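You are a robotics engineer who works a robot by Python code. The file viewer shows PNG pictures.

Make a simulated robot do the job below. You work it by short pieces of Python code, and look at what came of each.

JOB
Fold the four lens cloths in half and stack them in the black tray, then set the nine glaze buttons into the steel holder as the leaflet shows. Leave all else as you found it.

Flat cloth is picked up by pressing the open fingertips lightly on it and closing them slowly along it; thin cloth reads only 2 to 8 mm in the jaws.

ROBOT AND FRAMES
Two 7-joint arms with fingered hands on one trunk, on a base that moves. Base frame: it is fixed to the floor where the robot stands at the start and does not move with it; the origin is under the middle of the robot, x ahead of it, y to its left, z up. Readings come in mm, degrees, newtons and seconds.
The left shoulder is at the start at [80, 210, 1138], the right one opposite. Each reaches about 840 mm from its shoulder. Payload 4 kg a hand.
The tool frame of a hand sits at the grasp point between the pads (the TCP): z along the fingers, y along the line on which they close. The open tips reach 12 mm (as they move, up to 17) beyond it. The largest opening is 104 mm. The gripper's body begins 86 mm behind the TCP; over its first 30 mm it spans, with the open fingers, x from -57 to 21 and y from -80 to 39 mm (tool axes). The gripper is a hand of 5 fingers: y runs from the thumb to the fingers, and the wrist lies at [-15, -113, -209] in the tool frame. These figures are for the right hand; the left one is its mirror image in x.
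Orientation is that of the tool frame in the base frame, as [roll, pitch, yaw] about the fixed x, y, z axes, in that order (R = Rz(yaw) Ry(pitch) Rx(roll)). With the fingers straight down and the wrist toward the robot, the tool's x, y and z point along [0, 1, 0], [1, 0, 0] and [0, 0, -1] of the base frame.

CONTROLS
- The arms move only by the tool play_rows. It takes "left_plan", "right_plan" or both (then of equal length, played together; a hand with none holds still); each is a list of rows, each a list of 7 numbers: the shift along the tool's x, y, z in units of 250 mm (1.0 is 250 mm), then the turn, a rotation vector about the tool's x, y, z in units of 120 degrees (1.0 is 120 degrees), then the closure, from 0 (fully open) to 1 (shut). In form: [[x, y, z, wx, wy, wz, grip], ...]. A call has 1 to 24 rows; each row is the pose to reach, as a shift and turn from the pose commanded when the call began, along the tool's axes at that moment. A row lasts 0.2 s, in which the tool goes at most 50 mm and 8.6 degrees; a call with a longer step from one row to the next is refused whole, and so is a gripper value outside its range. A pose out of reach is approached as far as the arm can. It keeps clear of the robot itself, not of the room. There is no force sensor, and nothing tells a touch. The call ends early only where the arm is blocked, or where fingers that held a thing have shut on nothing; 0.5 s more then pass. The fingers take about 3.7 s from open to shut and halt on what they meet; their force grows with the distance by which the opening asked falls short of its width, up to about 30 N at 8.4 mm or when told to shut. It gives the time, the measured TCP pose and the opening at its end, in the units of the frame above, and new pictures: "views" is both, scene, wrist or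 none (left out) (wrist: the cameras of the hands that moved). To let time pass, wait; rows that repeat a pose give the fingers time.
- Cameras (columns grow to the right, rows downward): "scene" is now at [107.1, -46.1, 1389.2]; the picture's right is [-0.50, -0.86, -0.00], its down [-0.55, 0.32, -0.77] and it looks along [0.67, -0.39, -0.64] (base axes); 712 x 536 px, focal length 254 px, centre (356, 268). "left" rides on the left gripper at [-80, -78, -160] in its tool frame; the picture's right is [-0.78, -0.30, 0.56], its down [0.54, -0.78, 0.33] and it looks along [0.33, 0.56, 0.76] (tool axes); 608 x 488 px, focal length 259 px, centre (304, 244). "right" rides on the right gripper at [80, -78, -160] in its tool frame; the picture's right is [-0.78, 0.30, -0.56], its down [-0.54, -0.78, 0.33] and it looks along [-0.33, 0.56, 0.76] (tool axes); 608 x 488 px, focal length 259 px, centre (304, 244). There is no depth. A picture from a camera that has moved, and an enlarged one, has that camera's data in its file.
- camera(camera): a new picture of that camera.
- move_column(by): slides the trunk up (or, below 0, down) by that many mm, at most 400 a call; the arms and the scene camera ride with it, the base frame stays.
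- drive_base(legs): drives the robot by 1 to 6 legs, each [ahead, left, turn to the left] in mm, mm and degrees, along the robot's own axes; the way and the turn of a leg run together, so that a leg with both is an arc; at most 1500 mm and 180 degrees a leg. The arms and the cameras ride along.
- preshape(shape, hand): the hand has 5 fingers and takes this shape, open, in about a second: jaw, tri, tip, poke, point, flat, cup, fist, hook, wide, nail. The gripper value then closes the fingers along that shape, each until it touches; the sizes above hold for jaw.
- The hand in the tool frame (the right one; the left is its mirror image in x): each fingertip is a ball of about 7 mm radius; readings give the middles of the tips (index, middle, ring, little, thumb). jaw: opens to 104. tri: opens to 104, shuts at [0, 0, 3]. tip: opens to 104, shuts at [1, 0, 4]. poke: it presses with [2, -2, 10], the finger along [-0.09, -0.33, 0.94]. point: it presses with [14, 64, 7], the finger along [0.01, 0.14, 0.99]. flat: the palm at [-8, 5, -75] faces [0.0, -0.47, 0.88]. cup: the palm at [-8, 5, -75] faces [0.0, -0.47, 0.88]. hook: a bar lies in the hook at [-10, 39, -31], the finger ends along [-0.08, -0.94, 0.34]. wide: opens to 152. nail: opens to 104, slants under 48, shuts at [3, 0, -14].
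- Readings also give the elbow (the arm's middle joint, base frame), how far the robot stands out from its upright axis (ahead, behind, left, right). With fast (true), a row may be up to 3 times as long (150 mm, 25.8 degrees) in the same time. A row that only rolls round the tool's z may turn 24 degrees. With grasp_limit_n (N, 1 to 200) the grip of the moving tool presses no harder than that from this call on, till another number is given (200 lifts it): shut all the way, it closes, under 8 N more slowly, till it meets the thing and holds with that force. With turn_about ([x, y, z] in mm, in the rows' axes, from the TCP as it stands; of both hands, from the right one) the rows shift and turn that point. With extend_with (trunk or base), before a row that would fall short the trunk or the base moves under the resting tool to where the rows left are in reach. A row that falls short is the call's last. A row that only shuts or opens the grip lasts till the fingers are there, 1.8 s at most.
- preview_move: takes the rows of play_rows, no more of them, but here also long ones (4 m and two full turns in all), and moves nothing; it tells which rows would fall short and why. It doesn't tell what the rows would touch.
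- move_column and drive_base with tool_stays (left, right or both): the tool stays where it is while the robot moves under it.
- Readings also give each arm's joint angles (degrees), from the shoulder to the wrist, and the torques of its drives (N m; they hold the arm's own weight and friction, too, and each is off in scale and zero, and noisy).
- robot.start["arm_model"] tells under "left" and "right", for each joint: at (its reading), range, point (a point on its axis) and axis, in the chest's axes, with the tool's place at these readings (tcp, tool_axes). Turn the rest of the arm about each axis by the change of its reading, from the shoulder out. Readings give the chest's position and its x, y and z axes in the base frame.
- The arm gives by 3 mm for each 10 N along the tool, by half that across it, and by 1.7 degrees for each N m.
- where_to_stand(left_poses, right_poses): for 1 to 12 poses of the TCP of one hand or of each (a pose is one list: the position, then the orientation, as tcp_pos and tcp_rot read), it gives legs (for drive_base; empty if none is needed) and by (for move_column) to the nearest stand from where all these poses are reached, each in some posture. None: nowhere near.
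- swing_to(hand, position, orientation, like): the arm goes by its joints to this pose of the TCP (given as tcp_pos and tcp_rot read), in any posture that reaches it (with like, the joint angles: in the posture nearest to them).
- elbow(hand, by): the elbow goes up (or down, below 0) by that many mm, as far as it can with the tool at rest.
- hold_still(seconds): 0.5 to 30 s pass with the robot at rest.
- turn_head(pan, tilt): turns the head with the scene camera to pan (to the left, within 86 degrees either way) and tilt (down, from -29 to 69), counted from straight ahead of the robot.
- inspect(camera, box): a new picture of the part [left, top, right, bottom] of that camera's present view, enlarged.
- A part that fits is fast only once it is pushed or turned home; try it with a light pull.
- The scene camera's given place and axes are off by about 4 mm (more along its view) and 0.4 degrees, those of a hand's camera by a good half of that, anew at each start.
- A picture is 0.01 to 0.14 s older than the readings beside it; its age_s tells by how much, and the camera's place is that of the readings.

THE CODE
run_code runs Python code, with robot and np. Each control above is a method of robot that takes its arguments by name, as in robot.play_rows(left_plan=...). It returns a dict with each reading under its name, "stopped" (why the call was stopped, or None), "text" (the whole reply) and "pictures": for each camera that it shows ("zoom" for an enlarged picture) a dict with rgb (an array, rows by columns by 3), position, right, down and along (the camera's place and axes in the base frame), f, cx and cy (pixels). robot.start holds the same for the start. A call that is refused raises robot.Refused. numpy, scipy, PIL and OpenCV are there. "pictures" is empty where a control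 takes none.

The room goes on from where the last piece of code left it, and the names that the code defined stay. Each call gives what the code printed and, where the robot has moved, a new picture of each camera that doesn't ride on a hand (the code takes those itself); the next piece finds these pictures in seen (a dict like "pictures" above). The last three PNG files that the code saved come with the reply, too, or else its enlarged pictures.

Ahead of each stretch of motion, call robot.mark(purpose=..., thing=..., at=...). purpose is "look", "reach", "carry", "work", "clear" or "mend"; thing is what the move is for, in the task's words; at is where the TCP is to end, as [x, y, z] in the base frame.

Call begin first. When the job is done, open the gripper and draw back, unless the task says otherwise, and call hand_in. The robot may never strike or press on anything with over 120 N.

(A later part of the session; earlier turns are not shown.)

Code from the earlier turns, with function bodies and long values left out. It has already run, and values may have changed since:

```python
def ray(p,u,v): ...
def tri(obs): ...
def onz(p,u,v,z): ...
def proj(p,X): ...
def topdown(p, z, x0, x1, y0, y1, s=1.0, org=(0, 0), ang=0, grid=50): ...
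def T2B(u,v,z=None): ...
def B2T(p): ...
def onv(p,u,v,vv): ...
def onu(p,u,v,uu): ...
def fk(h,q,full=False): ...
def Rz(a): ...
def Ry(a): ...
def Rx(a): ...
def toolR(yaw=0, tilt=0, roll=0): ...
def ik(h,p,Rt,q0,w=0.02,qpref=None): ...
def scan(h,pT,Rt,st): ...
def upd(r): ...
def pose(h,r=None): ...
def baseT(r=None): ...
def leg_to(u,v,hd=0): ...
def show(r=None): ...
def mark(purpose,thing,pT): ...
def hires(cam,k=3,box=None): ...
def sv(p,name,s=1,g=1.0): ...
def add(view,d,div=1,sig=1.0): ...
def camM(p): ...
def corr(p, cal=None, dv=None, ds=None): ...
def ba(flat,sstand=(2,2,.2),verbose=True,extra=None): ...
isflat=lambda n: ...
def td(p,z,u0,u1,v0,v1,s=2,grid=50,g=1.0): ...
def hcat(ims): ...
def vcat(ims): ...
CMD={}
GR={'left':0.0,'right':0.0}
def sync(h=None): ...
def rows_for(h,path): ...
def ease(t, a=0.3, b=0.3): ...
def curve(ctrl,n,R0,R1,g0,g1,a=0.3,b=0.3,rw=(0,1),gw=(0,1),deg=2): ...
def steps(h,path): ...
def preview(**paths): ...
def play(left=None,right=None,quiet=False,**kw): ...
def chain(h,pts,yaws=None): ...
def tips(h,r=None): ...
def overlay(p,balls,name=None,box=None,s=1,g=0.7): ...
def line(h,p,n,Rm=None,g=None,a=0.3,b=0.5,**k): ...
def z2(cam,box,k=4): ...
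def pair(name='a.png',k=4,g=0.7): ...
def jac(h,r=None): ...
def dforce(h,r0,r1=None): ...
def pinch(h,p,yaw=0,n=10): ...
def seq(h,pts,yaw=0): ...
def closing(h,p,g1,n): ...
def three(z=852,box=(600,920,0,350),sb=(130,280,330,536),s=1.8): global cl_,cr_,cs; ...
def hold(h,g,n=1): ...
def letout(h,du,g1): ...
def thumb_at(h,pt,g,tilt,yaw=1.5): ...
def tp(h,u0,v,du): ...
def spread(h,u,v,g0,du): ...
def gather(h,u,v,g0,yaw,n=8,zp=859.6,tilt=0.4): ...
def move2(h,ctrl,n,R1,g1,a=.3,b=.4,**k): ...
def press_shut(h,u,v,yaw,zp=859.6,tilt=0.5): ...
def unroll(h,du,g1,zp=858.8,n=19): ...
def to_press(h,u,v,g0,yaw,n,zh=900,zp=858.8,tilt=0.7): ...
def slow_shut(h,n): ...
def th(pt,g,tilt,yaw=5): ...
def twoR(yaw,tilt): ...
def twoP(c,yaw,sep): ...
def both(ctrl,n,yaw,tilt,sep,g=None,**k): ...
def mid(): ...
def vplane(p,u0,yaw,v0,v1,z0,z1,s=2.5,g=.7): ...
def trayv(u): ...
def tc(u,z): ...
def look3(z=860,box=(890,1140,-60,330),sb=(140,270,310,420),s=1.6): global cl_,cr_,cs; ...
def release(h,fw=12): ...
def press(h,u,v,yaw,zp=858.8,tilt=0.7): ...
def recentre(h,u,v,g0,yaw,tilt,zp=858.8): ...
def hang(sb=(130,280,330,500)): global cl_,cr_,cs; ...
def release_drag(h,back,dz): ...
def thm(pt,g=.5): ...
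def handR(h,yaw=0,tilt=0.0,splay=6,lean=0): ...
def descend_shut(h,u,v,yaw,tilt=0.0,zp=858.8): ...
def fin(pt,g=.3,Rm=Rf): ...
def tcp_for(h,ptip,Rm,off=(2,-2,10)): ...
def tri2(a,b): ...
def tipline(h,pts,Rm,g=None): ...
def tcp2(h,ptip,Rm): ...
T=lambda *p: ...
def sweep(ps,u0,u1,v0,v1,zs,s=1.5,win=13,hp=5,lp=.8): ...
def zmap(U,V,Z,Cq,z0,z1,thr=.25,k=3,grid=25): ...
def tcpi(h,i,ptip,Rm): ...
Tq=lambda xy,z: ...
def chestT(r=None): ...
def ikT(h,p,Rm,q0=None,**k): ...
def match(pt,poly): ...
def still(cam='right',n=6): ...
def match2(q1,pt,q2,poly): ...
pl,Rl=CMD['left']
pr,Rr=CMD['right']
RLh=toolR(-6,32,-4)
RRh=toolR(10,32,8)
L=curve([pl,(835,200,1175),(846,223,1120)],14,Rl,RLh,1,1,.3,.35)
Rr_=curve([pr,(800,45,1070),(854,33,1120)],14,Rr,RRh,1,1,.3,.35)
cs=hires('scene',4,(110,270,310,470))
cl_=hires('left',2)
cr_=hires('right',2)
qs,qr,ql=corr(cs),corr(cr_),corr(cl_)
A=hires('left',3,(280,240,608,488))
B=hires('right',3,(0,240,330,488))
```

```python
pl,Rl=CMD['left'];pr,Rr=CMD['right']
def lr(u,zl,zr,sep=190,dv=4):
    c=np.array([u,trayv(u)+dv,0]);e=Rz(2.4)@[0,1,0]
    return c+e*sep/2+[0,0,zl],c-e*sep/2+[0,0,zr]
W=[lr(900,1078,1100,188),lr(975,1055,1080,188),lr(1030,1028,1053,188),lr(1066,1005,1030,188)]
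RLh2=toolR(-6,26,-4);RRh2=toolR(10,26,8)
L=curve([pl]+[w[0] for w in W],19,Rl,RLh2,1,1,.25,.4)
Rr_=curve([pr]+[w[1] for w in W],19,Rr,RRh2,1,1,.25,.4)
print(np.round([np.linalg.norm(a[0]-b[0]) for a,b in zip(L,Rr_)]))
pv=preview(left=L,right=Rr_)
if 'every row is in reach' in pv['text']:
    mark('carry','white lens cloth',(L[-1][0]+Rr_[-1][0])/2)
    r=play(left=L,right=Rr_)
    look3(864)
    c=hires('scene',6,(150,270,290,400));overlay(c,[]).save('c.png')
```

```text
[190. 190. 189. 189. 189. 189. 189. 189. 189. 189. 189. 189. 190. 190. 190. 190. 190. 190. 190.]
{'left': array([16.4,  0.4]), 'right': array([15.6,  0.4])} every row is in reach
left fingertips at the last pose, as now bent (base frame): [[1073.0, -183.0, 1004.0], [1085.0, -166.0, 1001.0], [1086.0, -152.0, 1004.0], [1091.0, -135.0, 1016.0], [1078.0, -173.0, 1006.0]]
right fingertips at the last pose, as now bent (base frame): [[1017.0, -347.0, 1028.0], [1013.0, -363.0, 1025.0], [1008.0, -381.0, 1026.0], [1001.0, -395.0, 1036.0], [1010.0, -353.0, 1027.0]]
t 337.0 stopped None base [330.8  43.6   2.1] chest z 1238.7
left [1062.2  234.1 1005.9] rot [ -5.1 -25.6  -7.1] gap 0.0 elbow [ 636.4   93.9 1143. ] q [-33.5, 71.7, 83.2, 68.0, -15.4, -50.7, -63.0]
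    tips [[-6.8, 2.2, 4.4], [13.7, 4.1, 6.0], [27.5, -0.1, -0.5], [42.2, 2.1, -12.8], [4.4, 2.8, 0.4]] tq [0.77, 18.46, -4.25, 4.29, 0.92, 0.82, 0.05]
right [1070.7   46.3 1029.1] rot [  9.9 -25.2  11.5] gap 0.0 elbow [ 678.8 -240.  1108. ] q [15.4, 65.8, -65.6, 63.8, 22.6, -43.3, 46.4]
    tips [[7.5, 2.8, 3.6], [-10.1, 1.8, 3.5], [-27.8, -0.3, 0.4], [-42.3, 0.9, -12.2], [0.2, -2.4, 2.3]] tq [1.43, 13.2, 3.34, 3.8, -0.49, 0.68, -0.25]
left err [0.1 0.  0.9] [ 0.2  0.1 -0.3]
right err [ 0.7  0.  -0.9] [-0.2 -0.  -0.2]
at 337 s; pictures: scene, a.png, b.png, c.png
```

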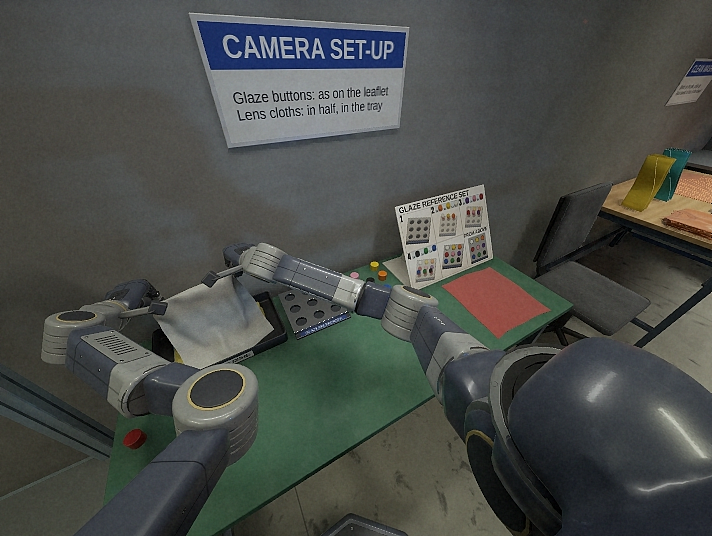

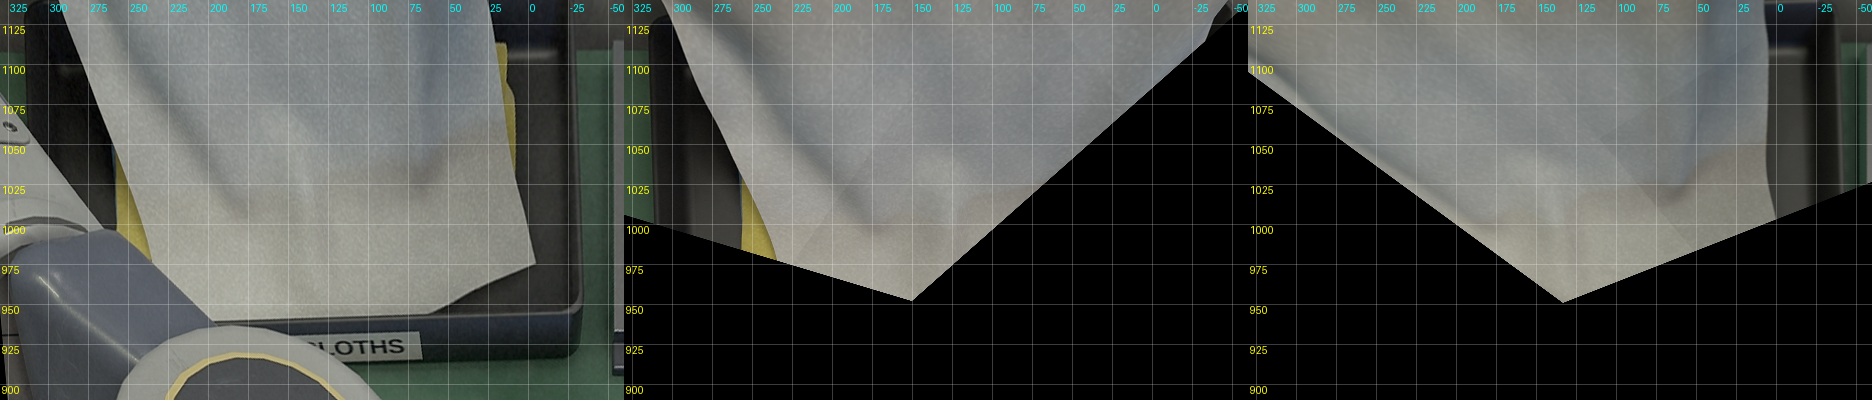

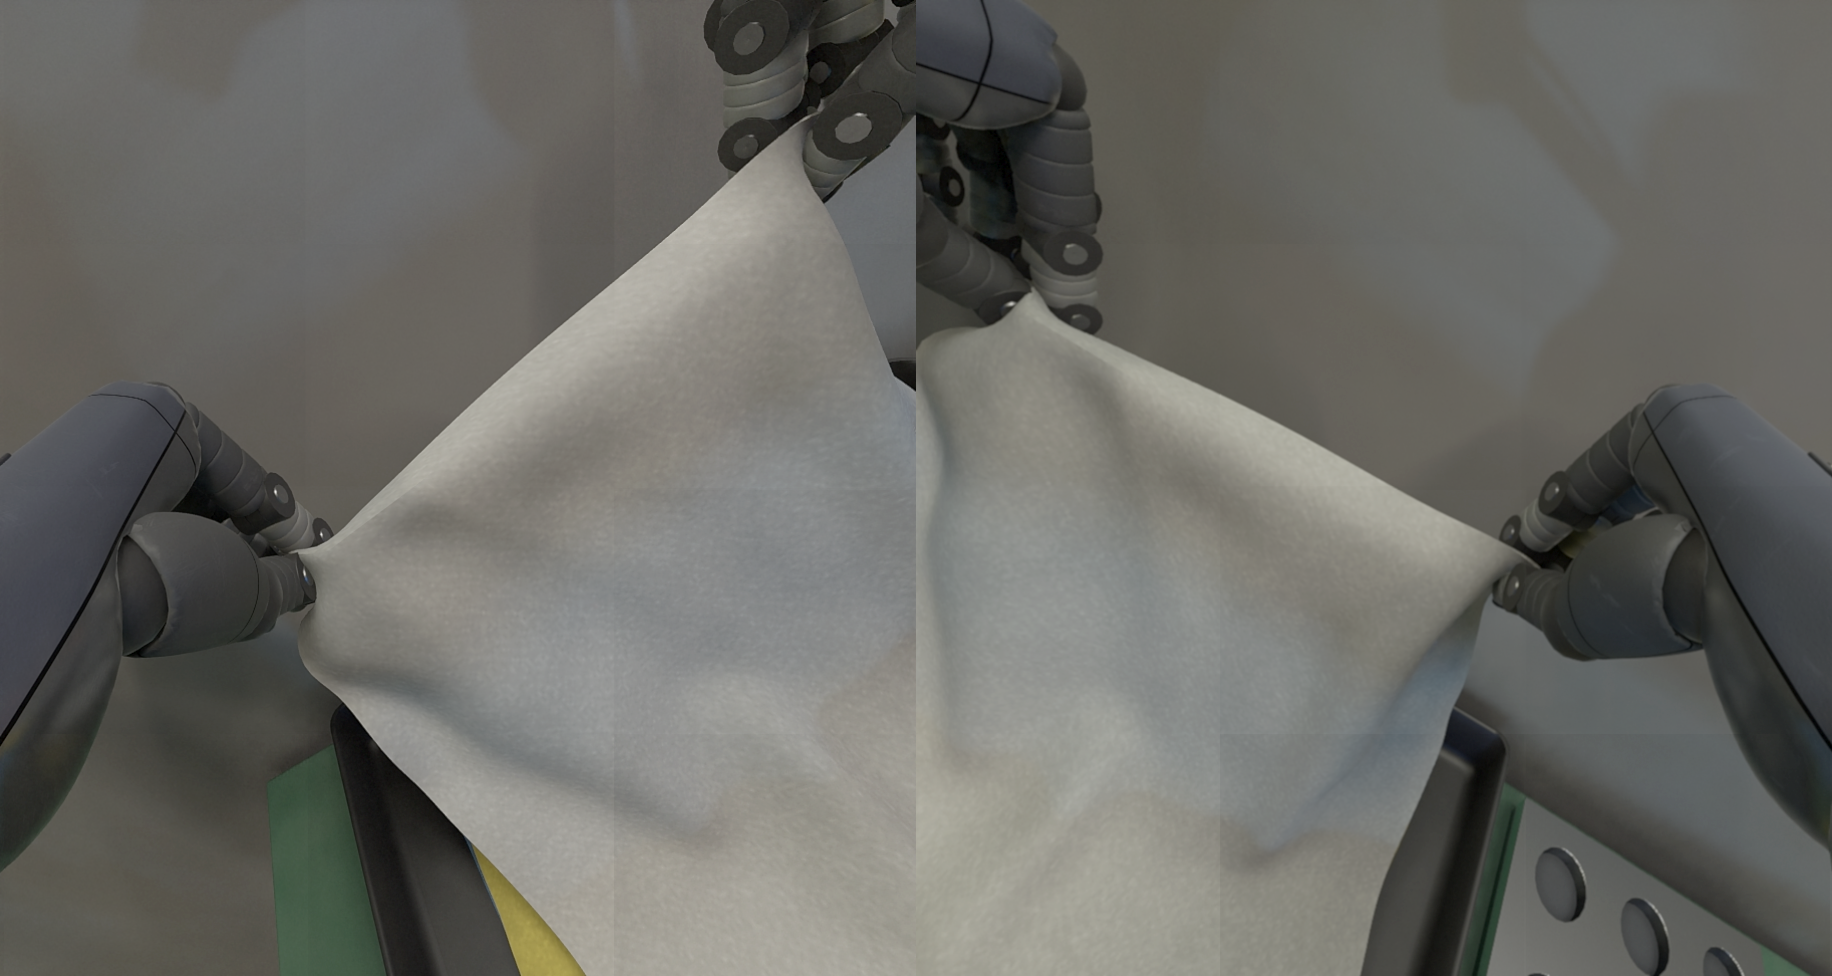

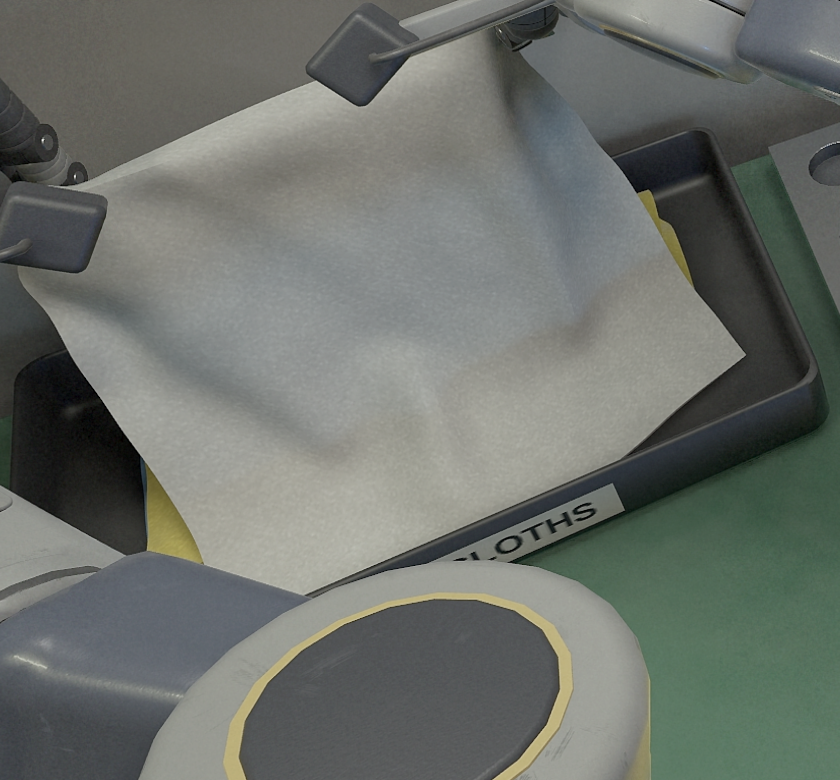

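```python
pl,Rl=CMD['left'];pr,Rr=CMD['right']
L=curve([pl,pl+[14,14,32]],7,Rl,Rl,1,1,.35,.35)
Rr_=curve([pr,pr+[6,13,-4]],7,Rr,Rr,1,1,.35,.35)
mark('carry','white lens cloth',(L[-1][0]+Rr_[-1][0])/2)
r=play(left=L,right=Rr_)
look3(864)
c=hires('scene',6,(150,270,290,400));overlay(c,[]).save('c.png')
```

```text
t 338.9 stopped None base [330.8  43.6   2.1] chest z 1238.4
left [1076.7  248.4 1037.3] rot [ -5.1 -25.6  -7.1] gap 0.0 elbow [ 652.7  106.9 1162.9] q [-29.8, 76.1, 81.6, 64.9, -19.9, -52.3, -61.0]
    tips [[-6.8, 2.2, 4.4], [13.7, 4.1, 6.0], [27.5, -0.1, -0.5], [42.2, 2.1, -12.8], [4.4, 2.8, 0.4]] tq [1.0, 18.91, -4.26, 3.82, 1.01, 0.98, 0.06]
right [1077.    59.2 1025.6] rot [  9.9 -25.3  11.4] gap 0.0 elbow [ 683.5 -227.4 1110. ] q [12.6, 66.3, -65.0, 60.5, 21.8, -42.3, 47.2]
    tips [[7.5, 2.8, 3.6], [-10.1, 1.8, 3.5], [-27.8, -0.3, 0.4], [-42.3, 0.9, -12.2], [0.2, -2.4, 2.3]] tq [1.24, 13.31, 3.09, 2.89, -0.58, 0.57, -0.18]
left err [0.6 0.3 0.3] [ 0.2  0.1 -0.3]
right err [ 1.1 -0.  -0.4] [-0.2 -0.1 -0.2]
at 339 s; pictures: scene, a.png, b.png, c.png
```

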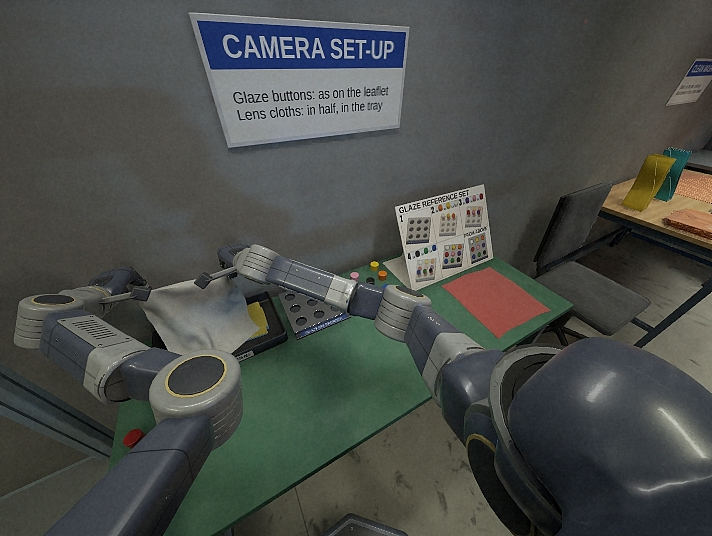

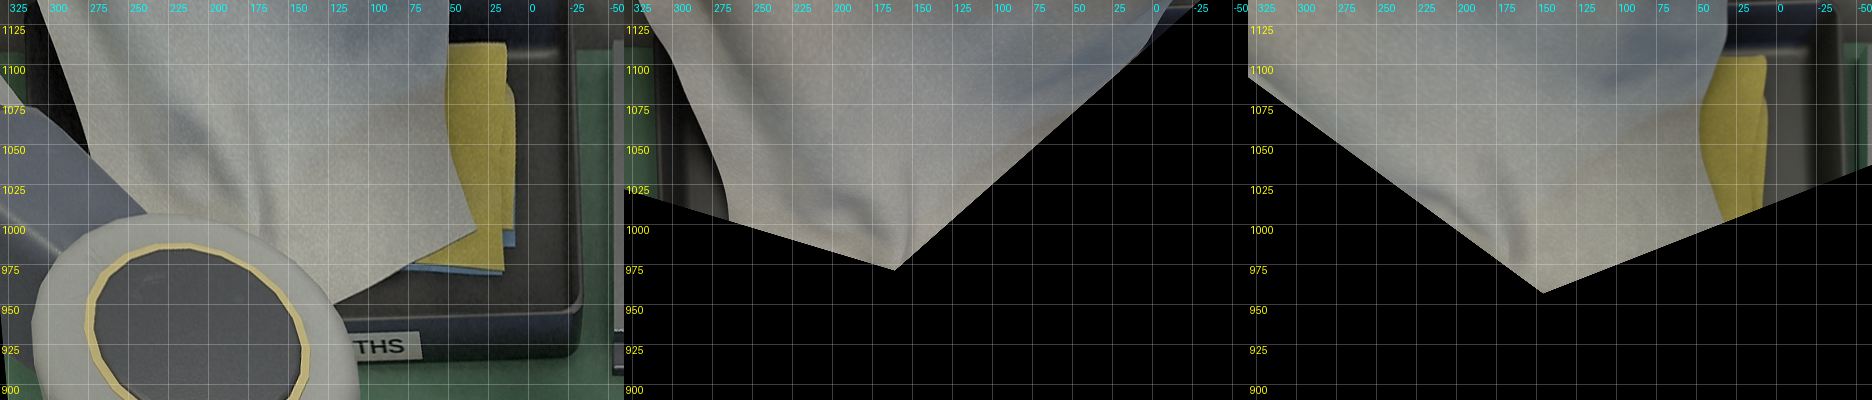

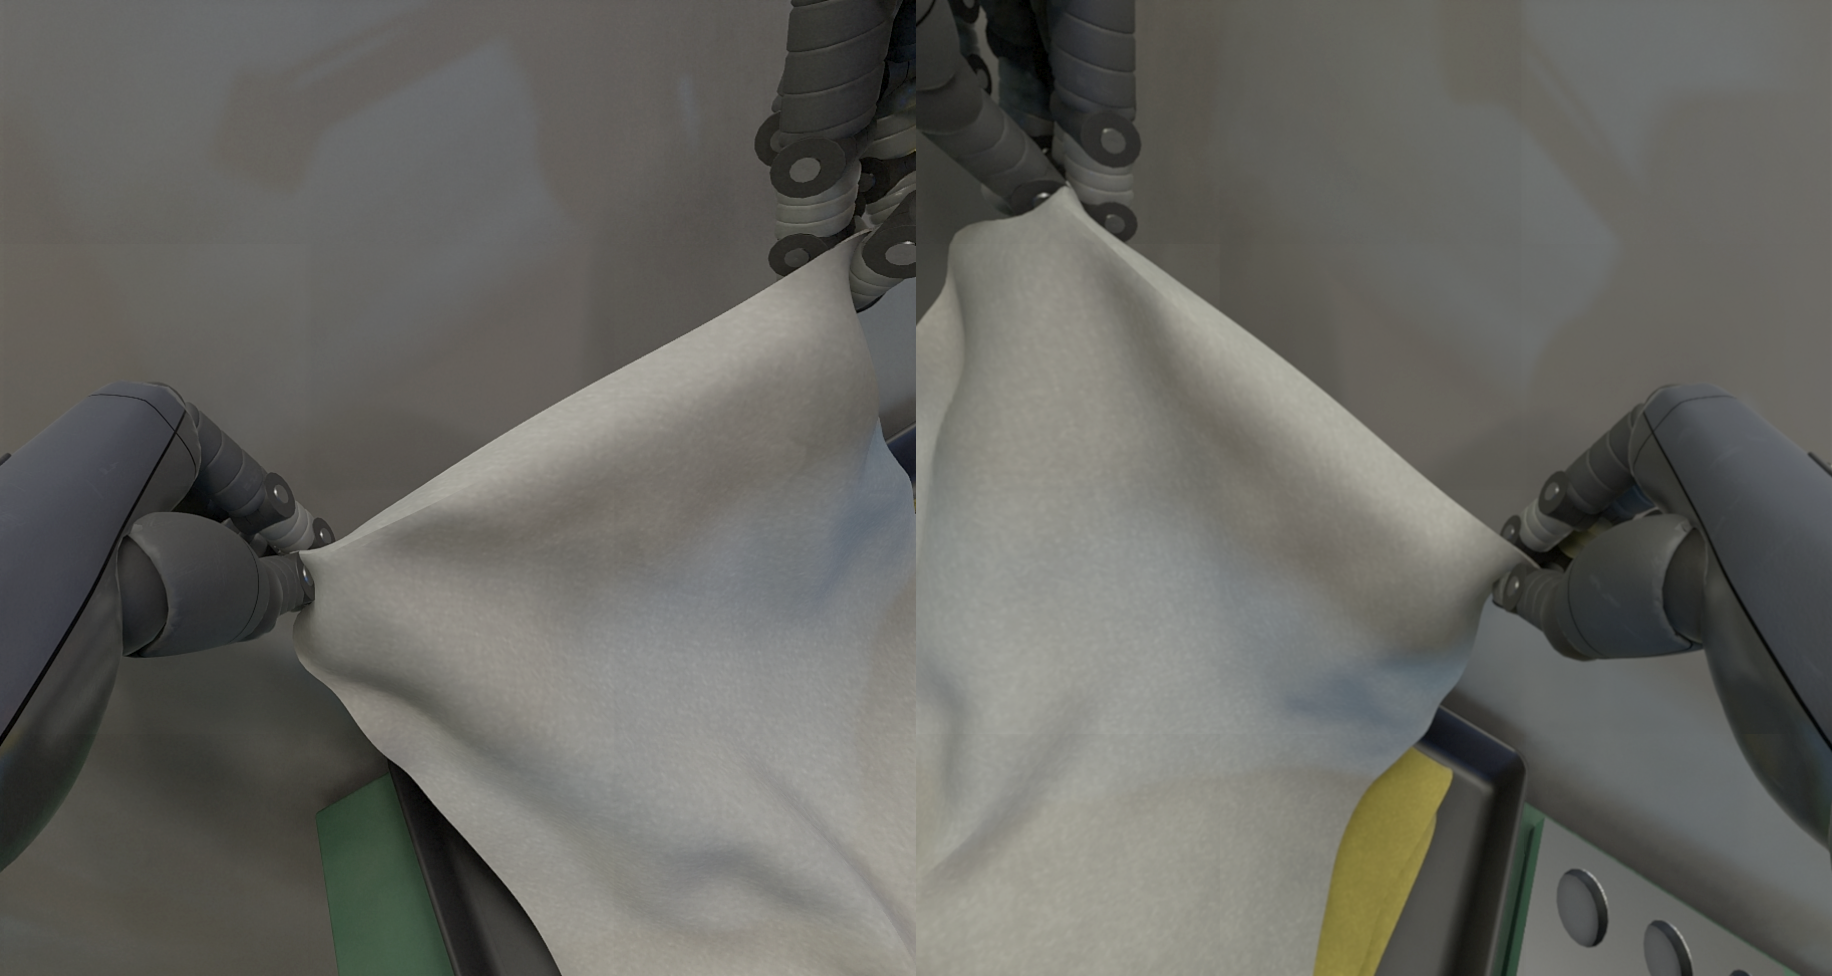

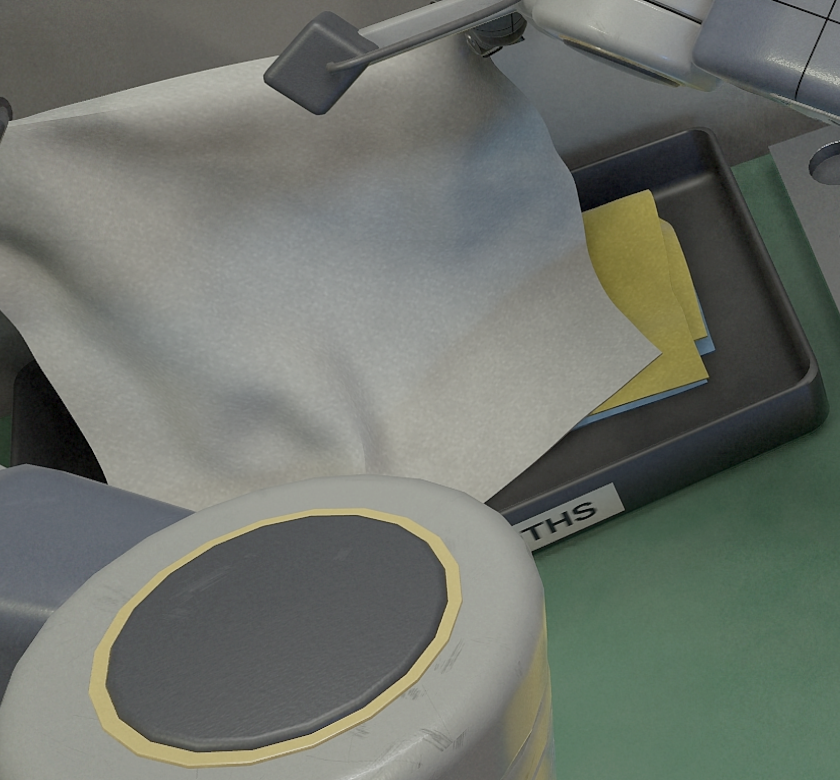

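```python
pl,Rl=CMD['left'];pr,Rr=CMD['right']
W=[lr(1045,1135,1137,189,3),lr(960,1150,1152,189,1),lr(890,1128,1132,189,0),lr(878,1098,1104,189,0)]
RLa=toolR(-6,34,-4);RRa=toolR(10,34,8)
L=curve([pl]+[w[0] for w in W],21,Rl,RLa,1,1,.2,.3,rw=(0,.5))
Rr_=curve([pr]+[w[1] for w in W],21,Rr,RRa,1,1,.2,.3,rw=(0,.5))
print(np.round([np.linalg.norm(a[0]-b[0]) for a,b in zip(L,Rr_)]))
pv=preview(left=L,right=Rr_)
if 'every row is in reach' in pv['text']:
    mark('mend','white lens cloth',(L[-1][0]+Rr_[-1][0])/2)
    r=play(left=L,right=Rr_)
    still('scene')
    cs=hires('scene',4,(110,270,310,470));cl_=hires('left',2);cr_=hires('right',2)
    sv(cs,'s.png',g=.8);hcat([overlay(cl_,[],box=(300,0,1216,976)),overlay(cr_,[],box=(0,0,916,976))]).save('b.png')
```

```text
[189. 189. 189. 189. 189. 188. 188. 188. 189. 189. 189. 189. 189. 189. 189. 189. 189. 189. 189. 189. 189.]
{'left': array([15.9,  0.9]), 'right': array([16.2,  0.9])} every row is in reach
left fingertips at the last pose, as now bent (base frame): [[894.0, -124.0, 1097.0], [907.0, -107.0, 1095.0], [907.0, -92.0, 1097.0], [911.0, -75.0, 1108.0], [899.0, -114.0, 1099.0]]
right fingertips at the last pose, as now bent (base frame): [[839.0, -288.0, 1103.0], [835.0, -304.0, 1100.0], [829.0, -322.0, 1101.0], [822.0, -336.0, 1110.0], [832.0, -294.0, 1101.0]]
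t 343.5 stopped None base [330.8  43.6   2.1] chest z 1239.2
left [ 873.4  222.6 1098.4] rot [ -5.6 -33.7  -6.9] gap 0.0 elbow [ 540.6    7.4 1147. ] q [-59.8, 72.2, 87.6, 120.6, -8.6, -75.6, -69.3]
    tips [[-6.8, 2.2, 4.4], [13.7, 4.1, 6.0], [27.5, -0.1, -0.5], [42.2, 2.1, -12.8], [4.4, 2.8, 0.4]] tq [0.94, 12.38, -4.23, 2.74, 1.22, 0.67, 0.1]
right [ 882.9   34.4 1104.5] rot [ 10.6 -33.2  11.8] gap 0.0 elbow [ 622.3 -298.  1064.1] q [31.9, 55.3, -72.2, 115.2, 6.2, -71.7, 57.7]
    tips [[7.5, 2.8, 3.6], [-10.1, 1.8, 3.5], [-27.8, -0.3, 0.4], [-42.3, 0.9, -12.2], [0.2, -2.4, 2.3]] tq [1.04, 7.29, 2.9, 2.42, -0.85, 0.53, -0.23]
left err [-0.7 -0.1  0.4] [0.  0.1 0.1]
right err [0.9 0.5 0.5] [-0.   0.1 -0.3]
117 46 0
at 345 s; pictures: scene, s.png, b.png
```

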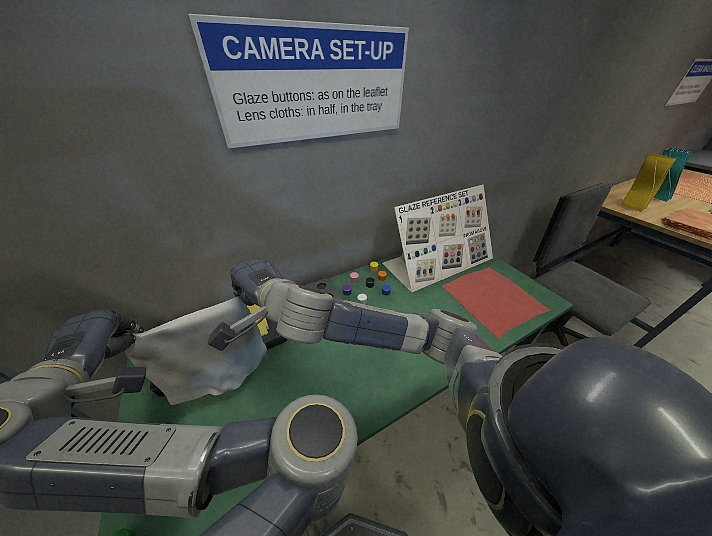

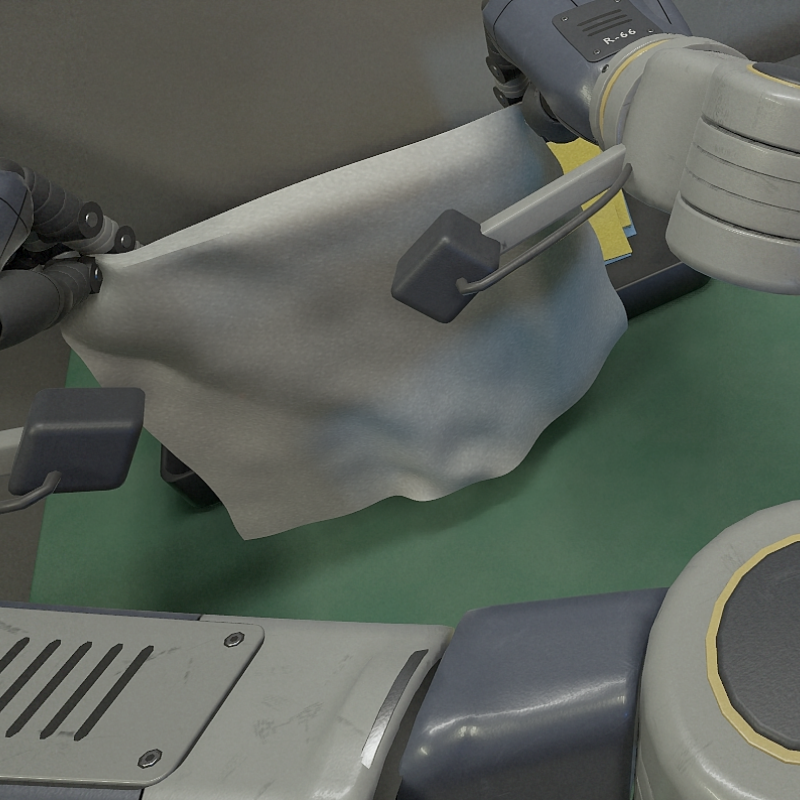

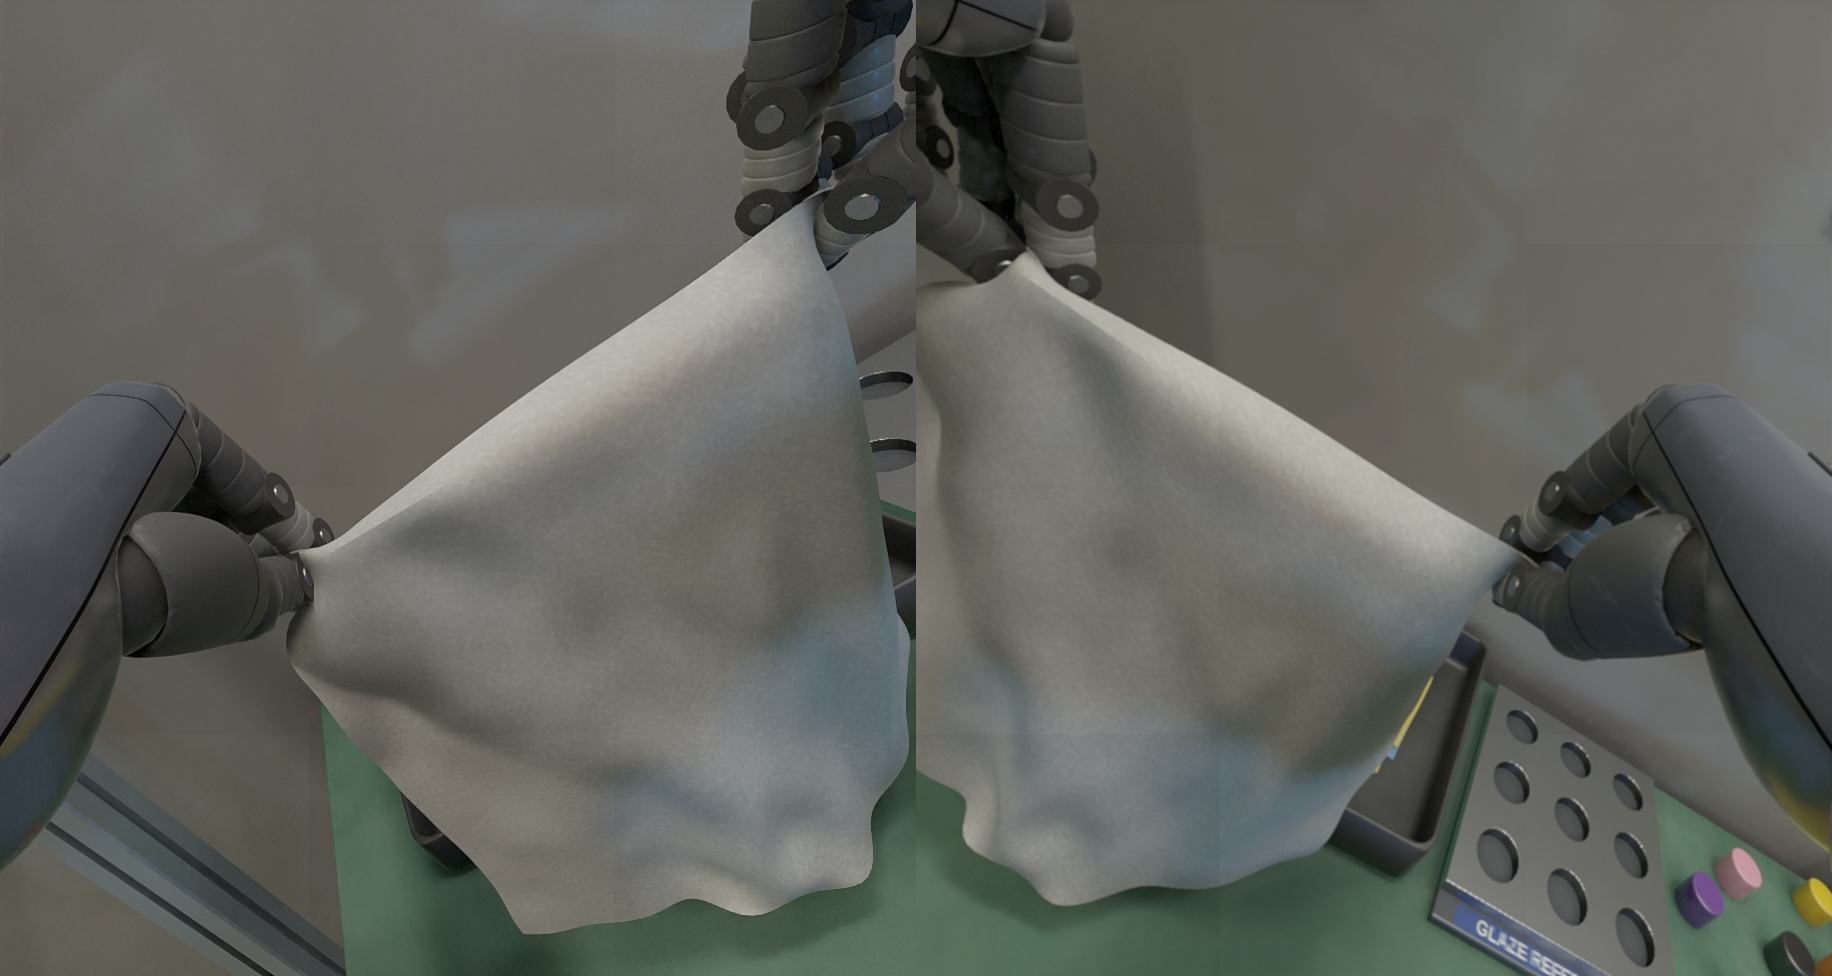

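```python
show()
```

```text
t 343.5 stopped None base [330.8  43.6   2.1] chest z 1239.2
left [ 873.4  222.6 1098.4] rot [ -5.6 -33.7  -6.9] gap 0.0 elbow [ 540.6    7.4 1147. ] q [-59.8, 72.2, 87.6, 120.6, -8.6, -75.6, -69.3]
    tips [[-6.8, 2.2, 4.4], [13.7, 4.1, 6.0], [27.5, -0.1, -0.5], [42.2, 2.1, -12.8], [4.4, 2.8, 0.4]] tq [0.94, 12.38, -4.23, 2.74, 1.22, 0.67, 0.1]
right [ 882.9   34.4 1104.5] rot [ 10.6 -33.2  11.8] gap 0.0 elbow [ 622.3 -298.  1064.1] q [31.9, 55.3, -72.2, 115.2, 6.2, -71.7, 57.7]
    tips [[7.5, 2.8, 3.6], [-10.1, 1.8, 3.5], [-27.8, -0.3, 0.4], [-42.3, 0.9, -12.2], [0.2, -2.4, 2.3]] tq [1.04, 7.29, 2.9, 2.42, -0.85, 0.53, -0.23]
at 345 s; pictures: none, as the robot has not moved
```

```python
hang(sb=(100,240,340,520))
print(CMD)
```

```text
{'left': (array([ 874. ,  222.7, 1098. ]), array([[ 0.1,  0.8,  0.5],
       [ 1. , -0.1, -0.1],
       [-0.1,  0.6, -0.8]])), 'right': (array([ 882. ,   33.9, 1104. ]), array([[-0.2,  0.8,  0.5],
       [ 1. ,  0.1,  0.2],
       [ 0.1,  0.6, -0.8]]))}
at 345 s; pictures: a.png, b.png
```

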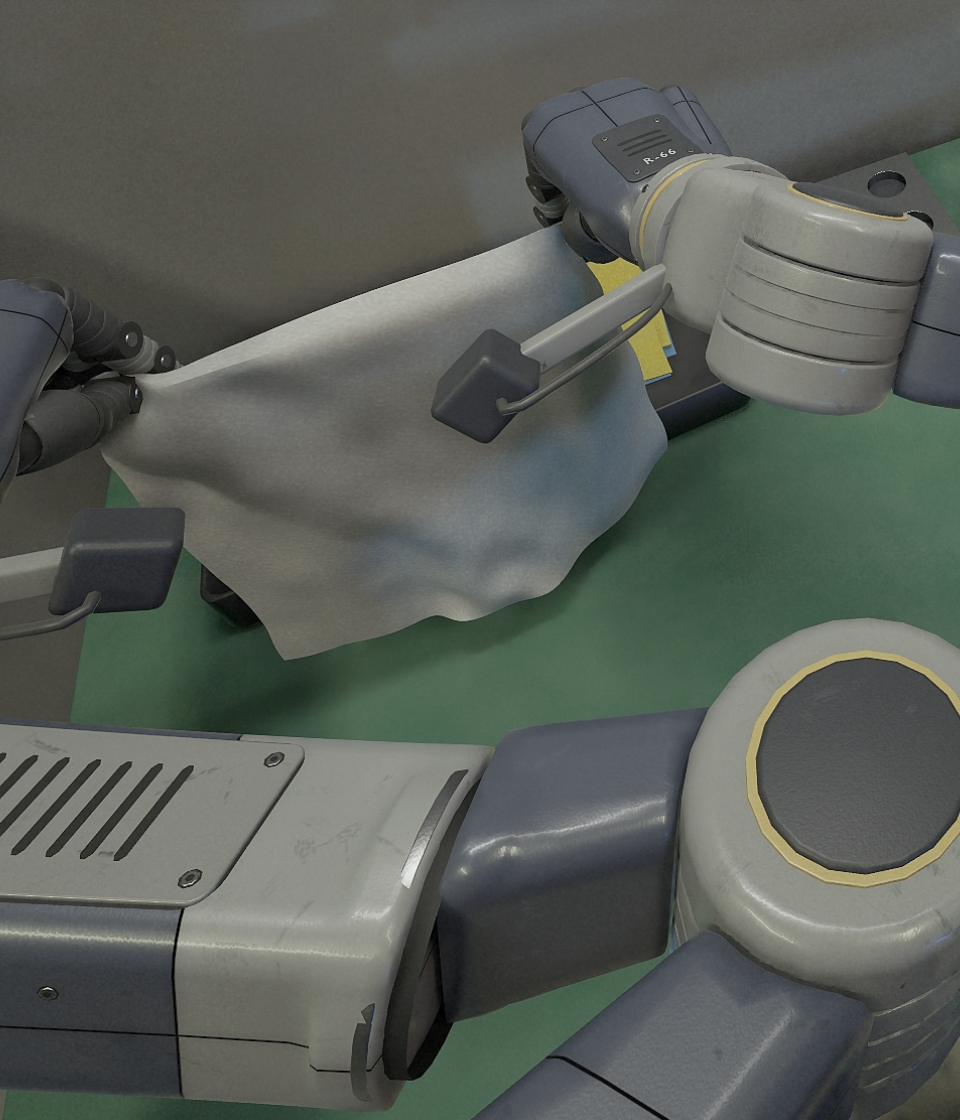

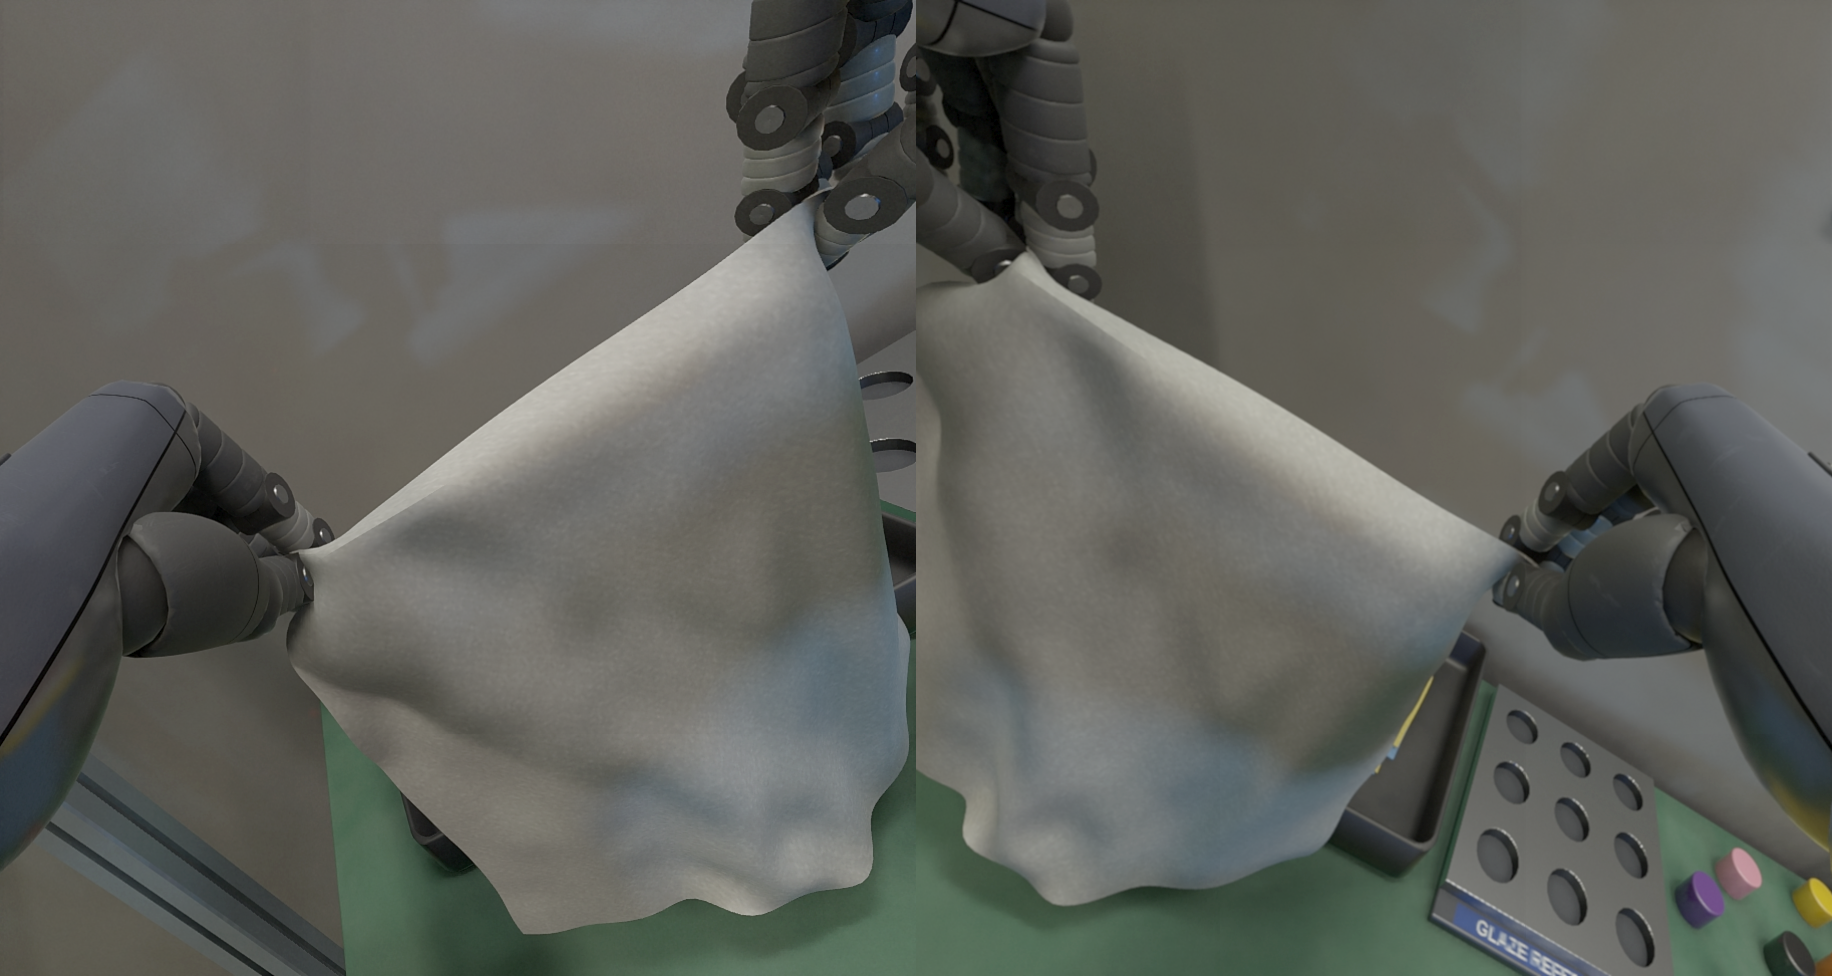

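```python
def lrpath(way,n,RL,RR,dz=6,sep=189,dv=0,g=None,**k):
    L=[CMD['left'][0]];R_=[CMD['right'][0]]
    for w in way:
        u,z=w[:2];d=w[2] if len(w)>2 else dz
        a,b=lr(u,z-d/2,z+d/2,sep=sep,dv=dv);L.append(a);R_.append(b)
    return dict(left=curve(L,n,CMD['left'][1],RL,GR['left'],GR['left'] if g is None else g,**k),right=curve(R_,n,CMD['right'][1],RR,GR['right'],GR['right'] if g is None else g,**k))
pth=lrpath([(920,1085),(985,1060),(1035,1035)],14,toolR(-6,20,-4),toolR(10,20,8),a=.3,b=.45)
r=preview(**pth)
pth2=lr(1088,975,981,sep=189,dv=0)
print(ikT('left',pth2[0],toolR(-6,18,-4)),ikT('right',pth2[1],toolR(10,18,8)))
```

```text
{'left': array([16. ,  1.2]), 'right': array([16. ,  1.2])} every row is in reach
left fingertips at the last pose, as now bent (base frame): [[1042.0, -176.0, 1030.0], [1054.0, -159.0, 1028.0], [1055.0, -144.0, 1031.0], [1061.0, -128.0, 1043.0], [1047.0, -166.0, 1033.0]]
right fingertips at the last pose, as now bent (base frame): [[986.0, -341.0, 1036.0], [982.0, -357.0, 1033.0], [976.0, -375.0, 1034.0], [971.0, -389.0, 1044.0], [979.0, -346.0, 1035.0]]
(array([-26.5,  73.4,  81.5,  52.3, -28.6, -46.5, -51.7]), np.float64(0.023379882054029414), array([[ 405.4,  260.5, 1309. ],
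       [ 405.3,  260.4, 1239. ],
       [ 483.8,  224.9, 1213.3],
       [ 658.4,  124.2, 1150.4],
       [ 735.2,  185.3, 1150.4],
       [ 915.9,  278.9, 1137.4],
       [ 972.6,  269. , 1097.4]])) (array([  8.9,  67.4, -62.3,  46.7,  34.6, -40. ,  34.1]), np.float64(0.03075083802886768), array([[ 421.2, -159.2, 1309.5],
       [ 421.1, -159.4, 1239.5],
       [ 503.6, -169.1, 1204.8],
       [ 690.4, -209. , 1115.3],
       [ 761. , -142.7, 1131.4],
       [ 930.9,  -30.4, 1141. ],
       [ 985.9,  -12.8, 1101.4]]))
at 345 s; pictures: scene
```

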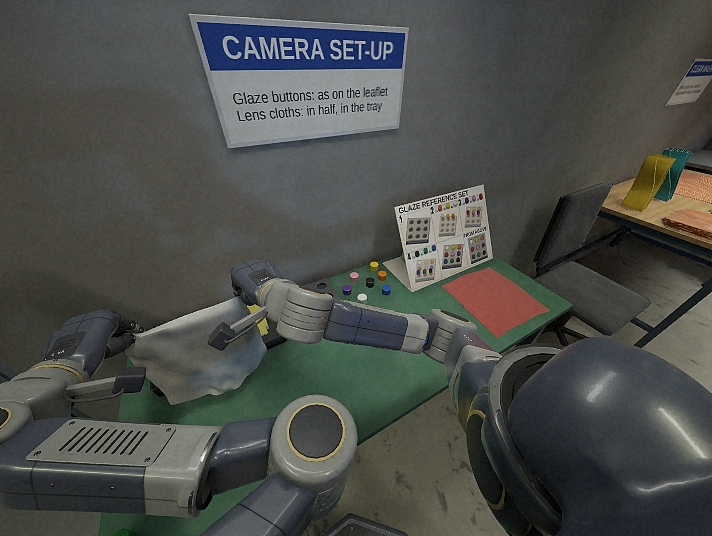

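```python
mark('carry','white lens cloth',(1035,trayv(1035),1035))
play(**pth)
still('right')
look3(z=866,box=(860,1140,-60,330))
```

```text
t 348.0 stopped None base [330.8  43.6   2.1] chest z 1238.5
left [1031.   229.7 1032.1] rot [ -5.1 -19.8  -6.7] gap 0.0 elbow [ 631.7   75.9 1166. ] q [-37.1, 76.4, 82.3, 75.0, -27.2, -58.6, -56.7]
    tips [[-6.8, 2.2, 4.4], [13.7, 4.1, 6.0], [27.5, -0.1, -0.5], [42.2, 2.1, -12.8], [4.4, 2.8, 0.4]] tq [0.56, 17.57, -4.7, 3.63, 1.01, 0.95, 0.03]
right [1039.5   40.6 1038.3] rot [  9.6 -19.2  11. ] gap 0.0 elbow [ 679.6 -252.6 1117. ] q [17.9, 67.6, -65.7, 70.0, 29.6, -53.0, 44.4]
    tips [[7.5, 2.8, 3.6], [-10.1, 1.8, 3.5], [-27.8, -0.3, 0.4], [-42.3, 0.9, -12.2], [0.2, -2.4, 2.3]] tq [1.54, 11.98, 3.73, 3.31, -0.59, 0.64, -0.14]
left err [-0.   0.4  0.1] [-0. -0. -0.]
right err [0.6 0.2 0.3] [-0.   0.1 -0.2]
30 0
at 348 s; pictures: scene, a.png, b.png
```

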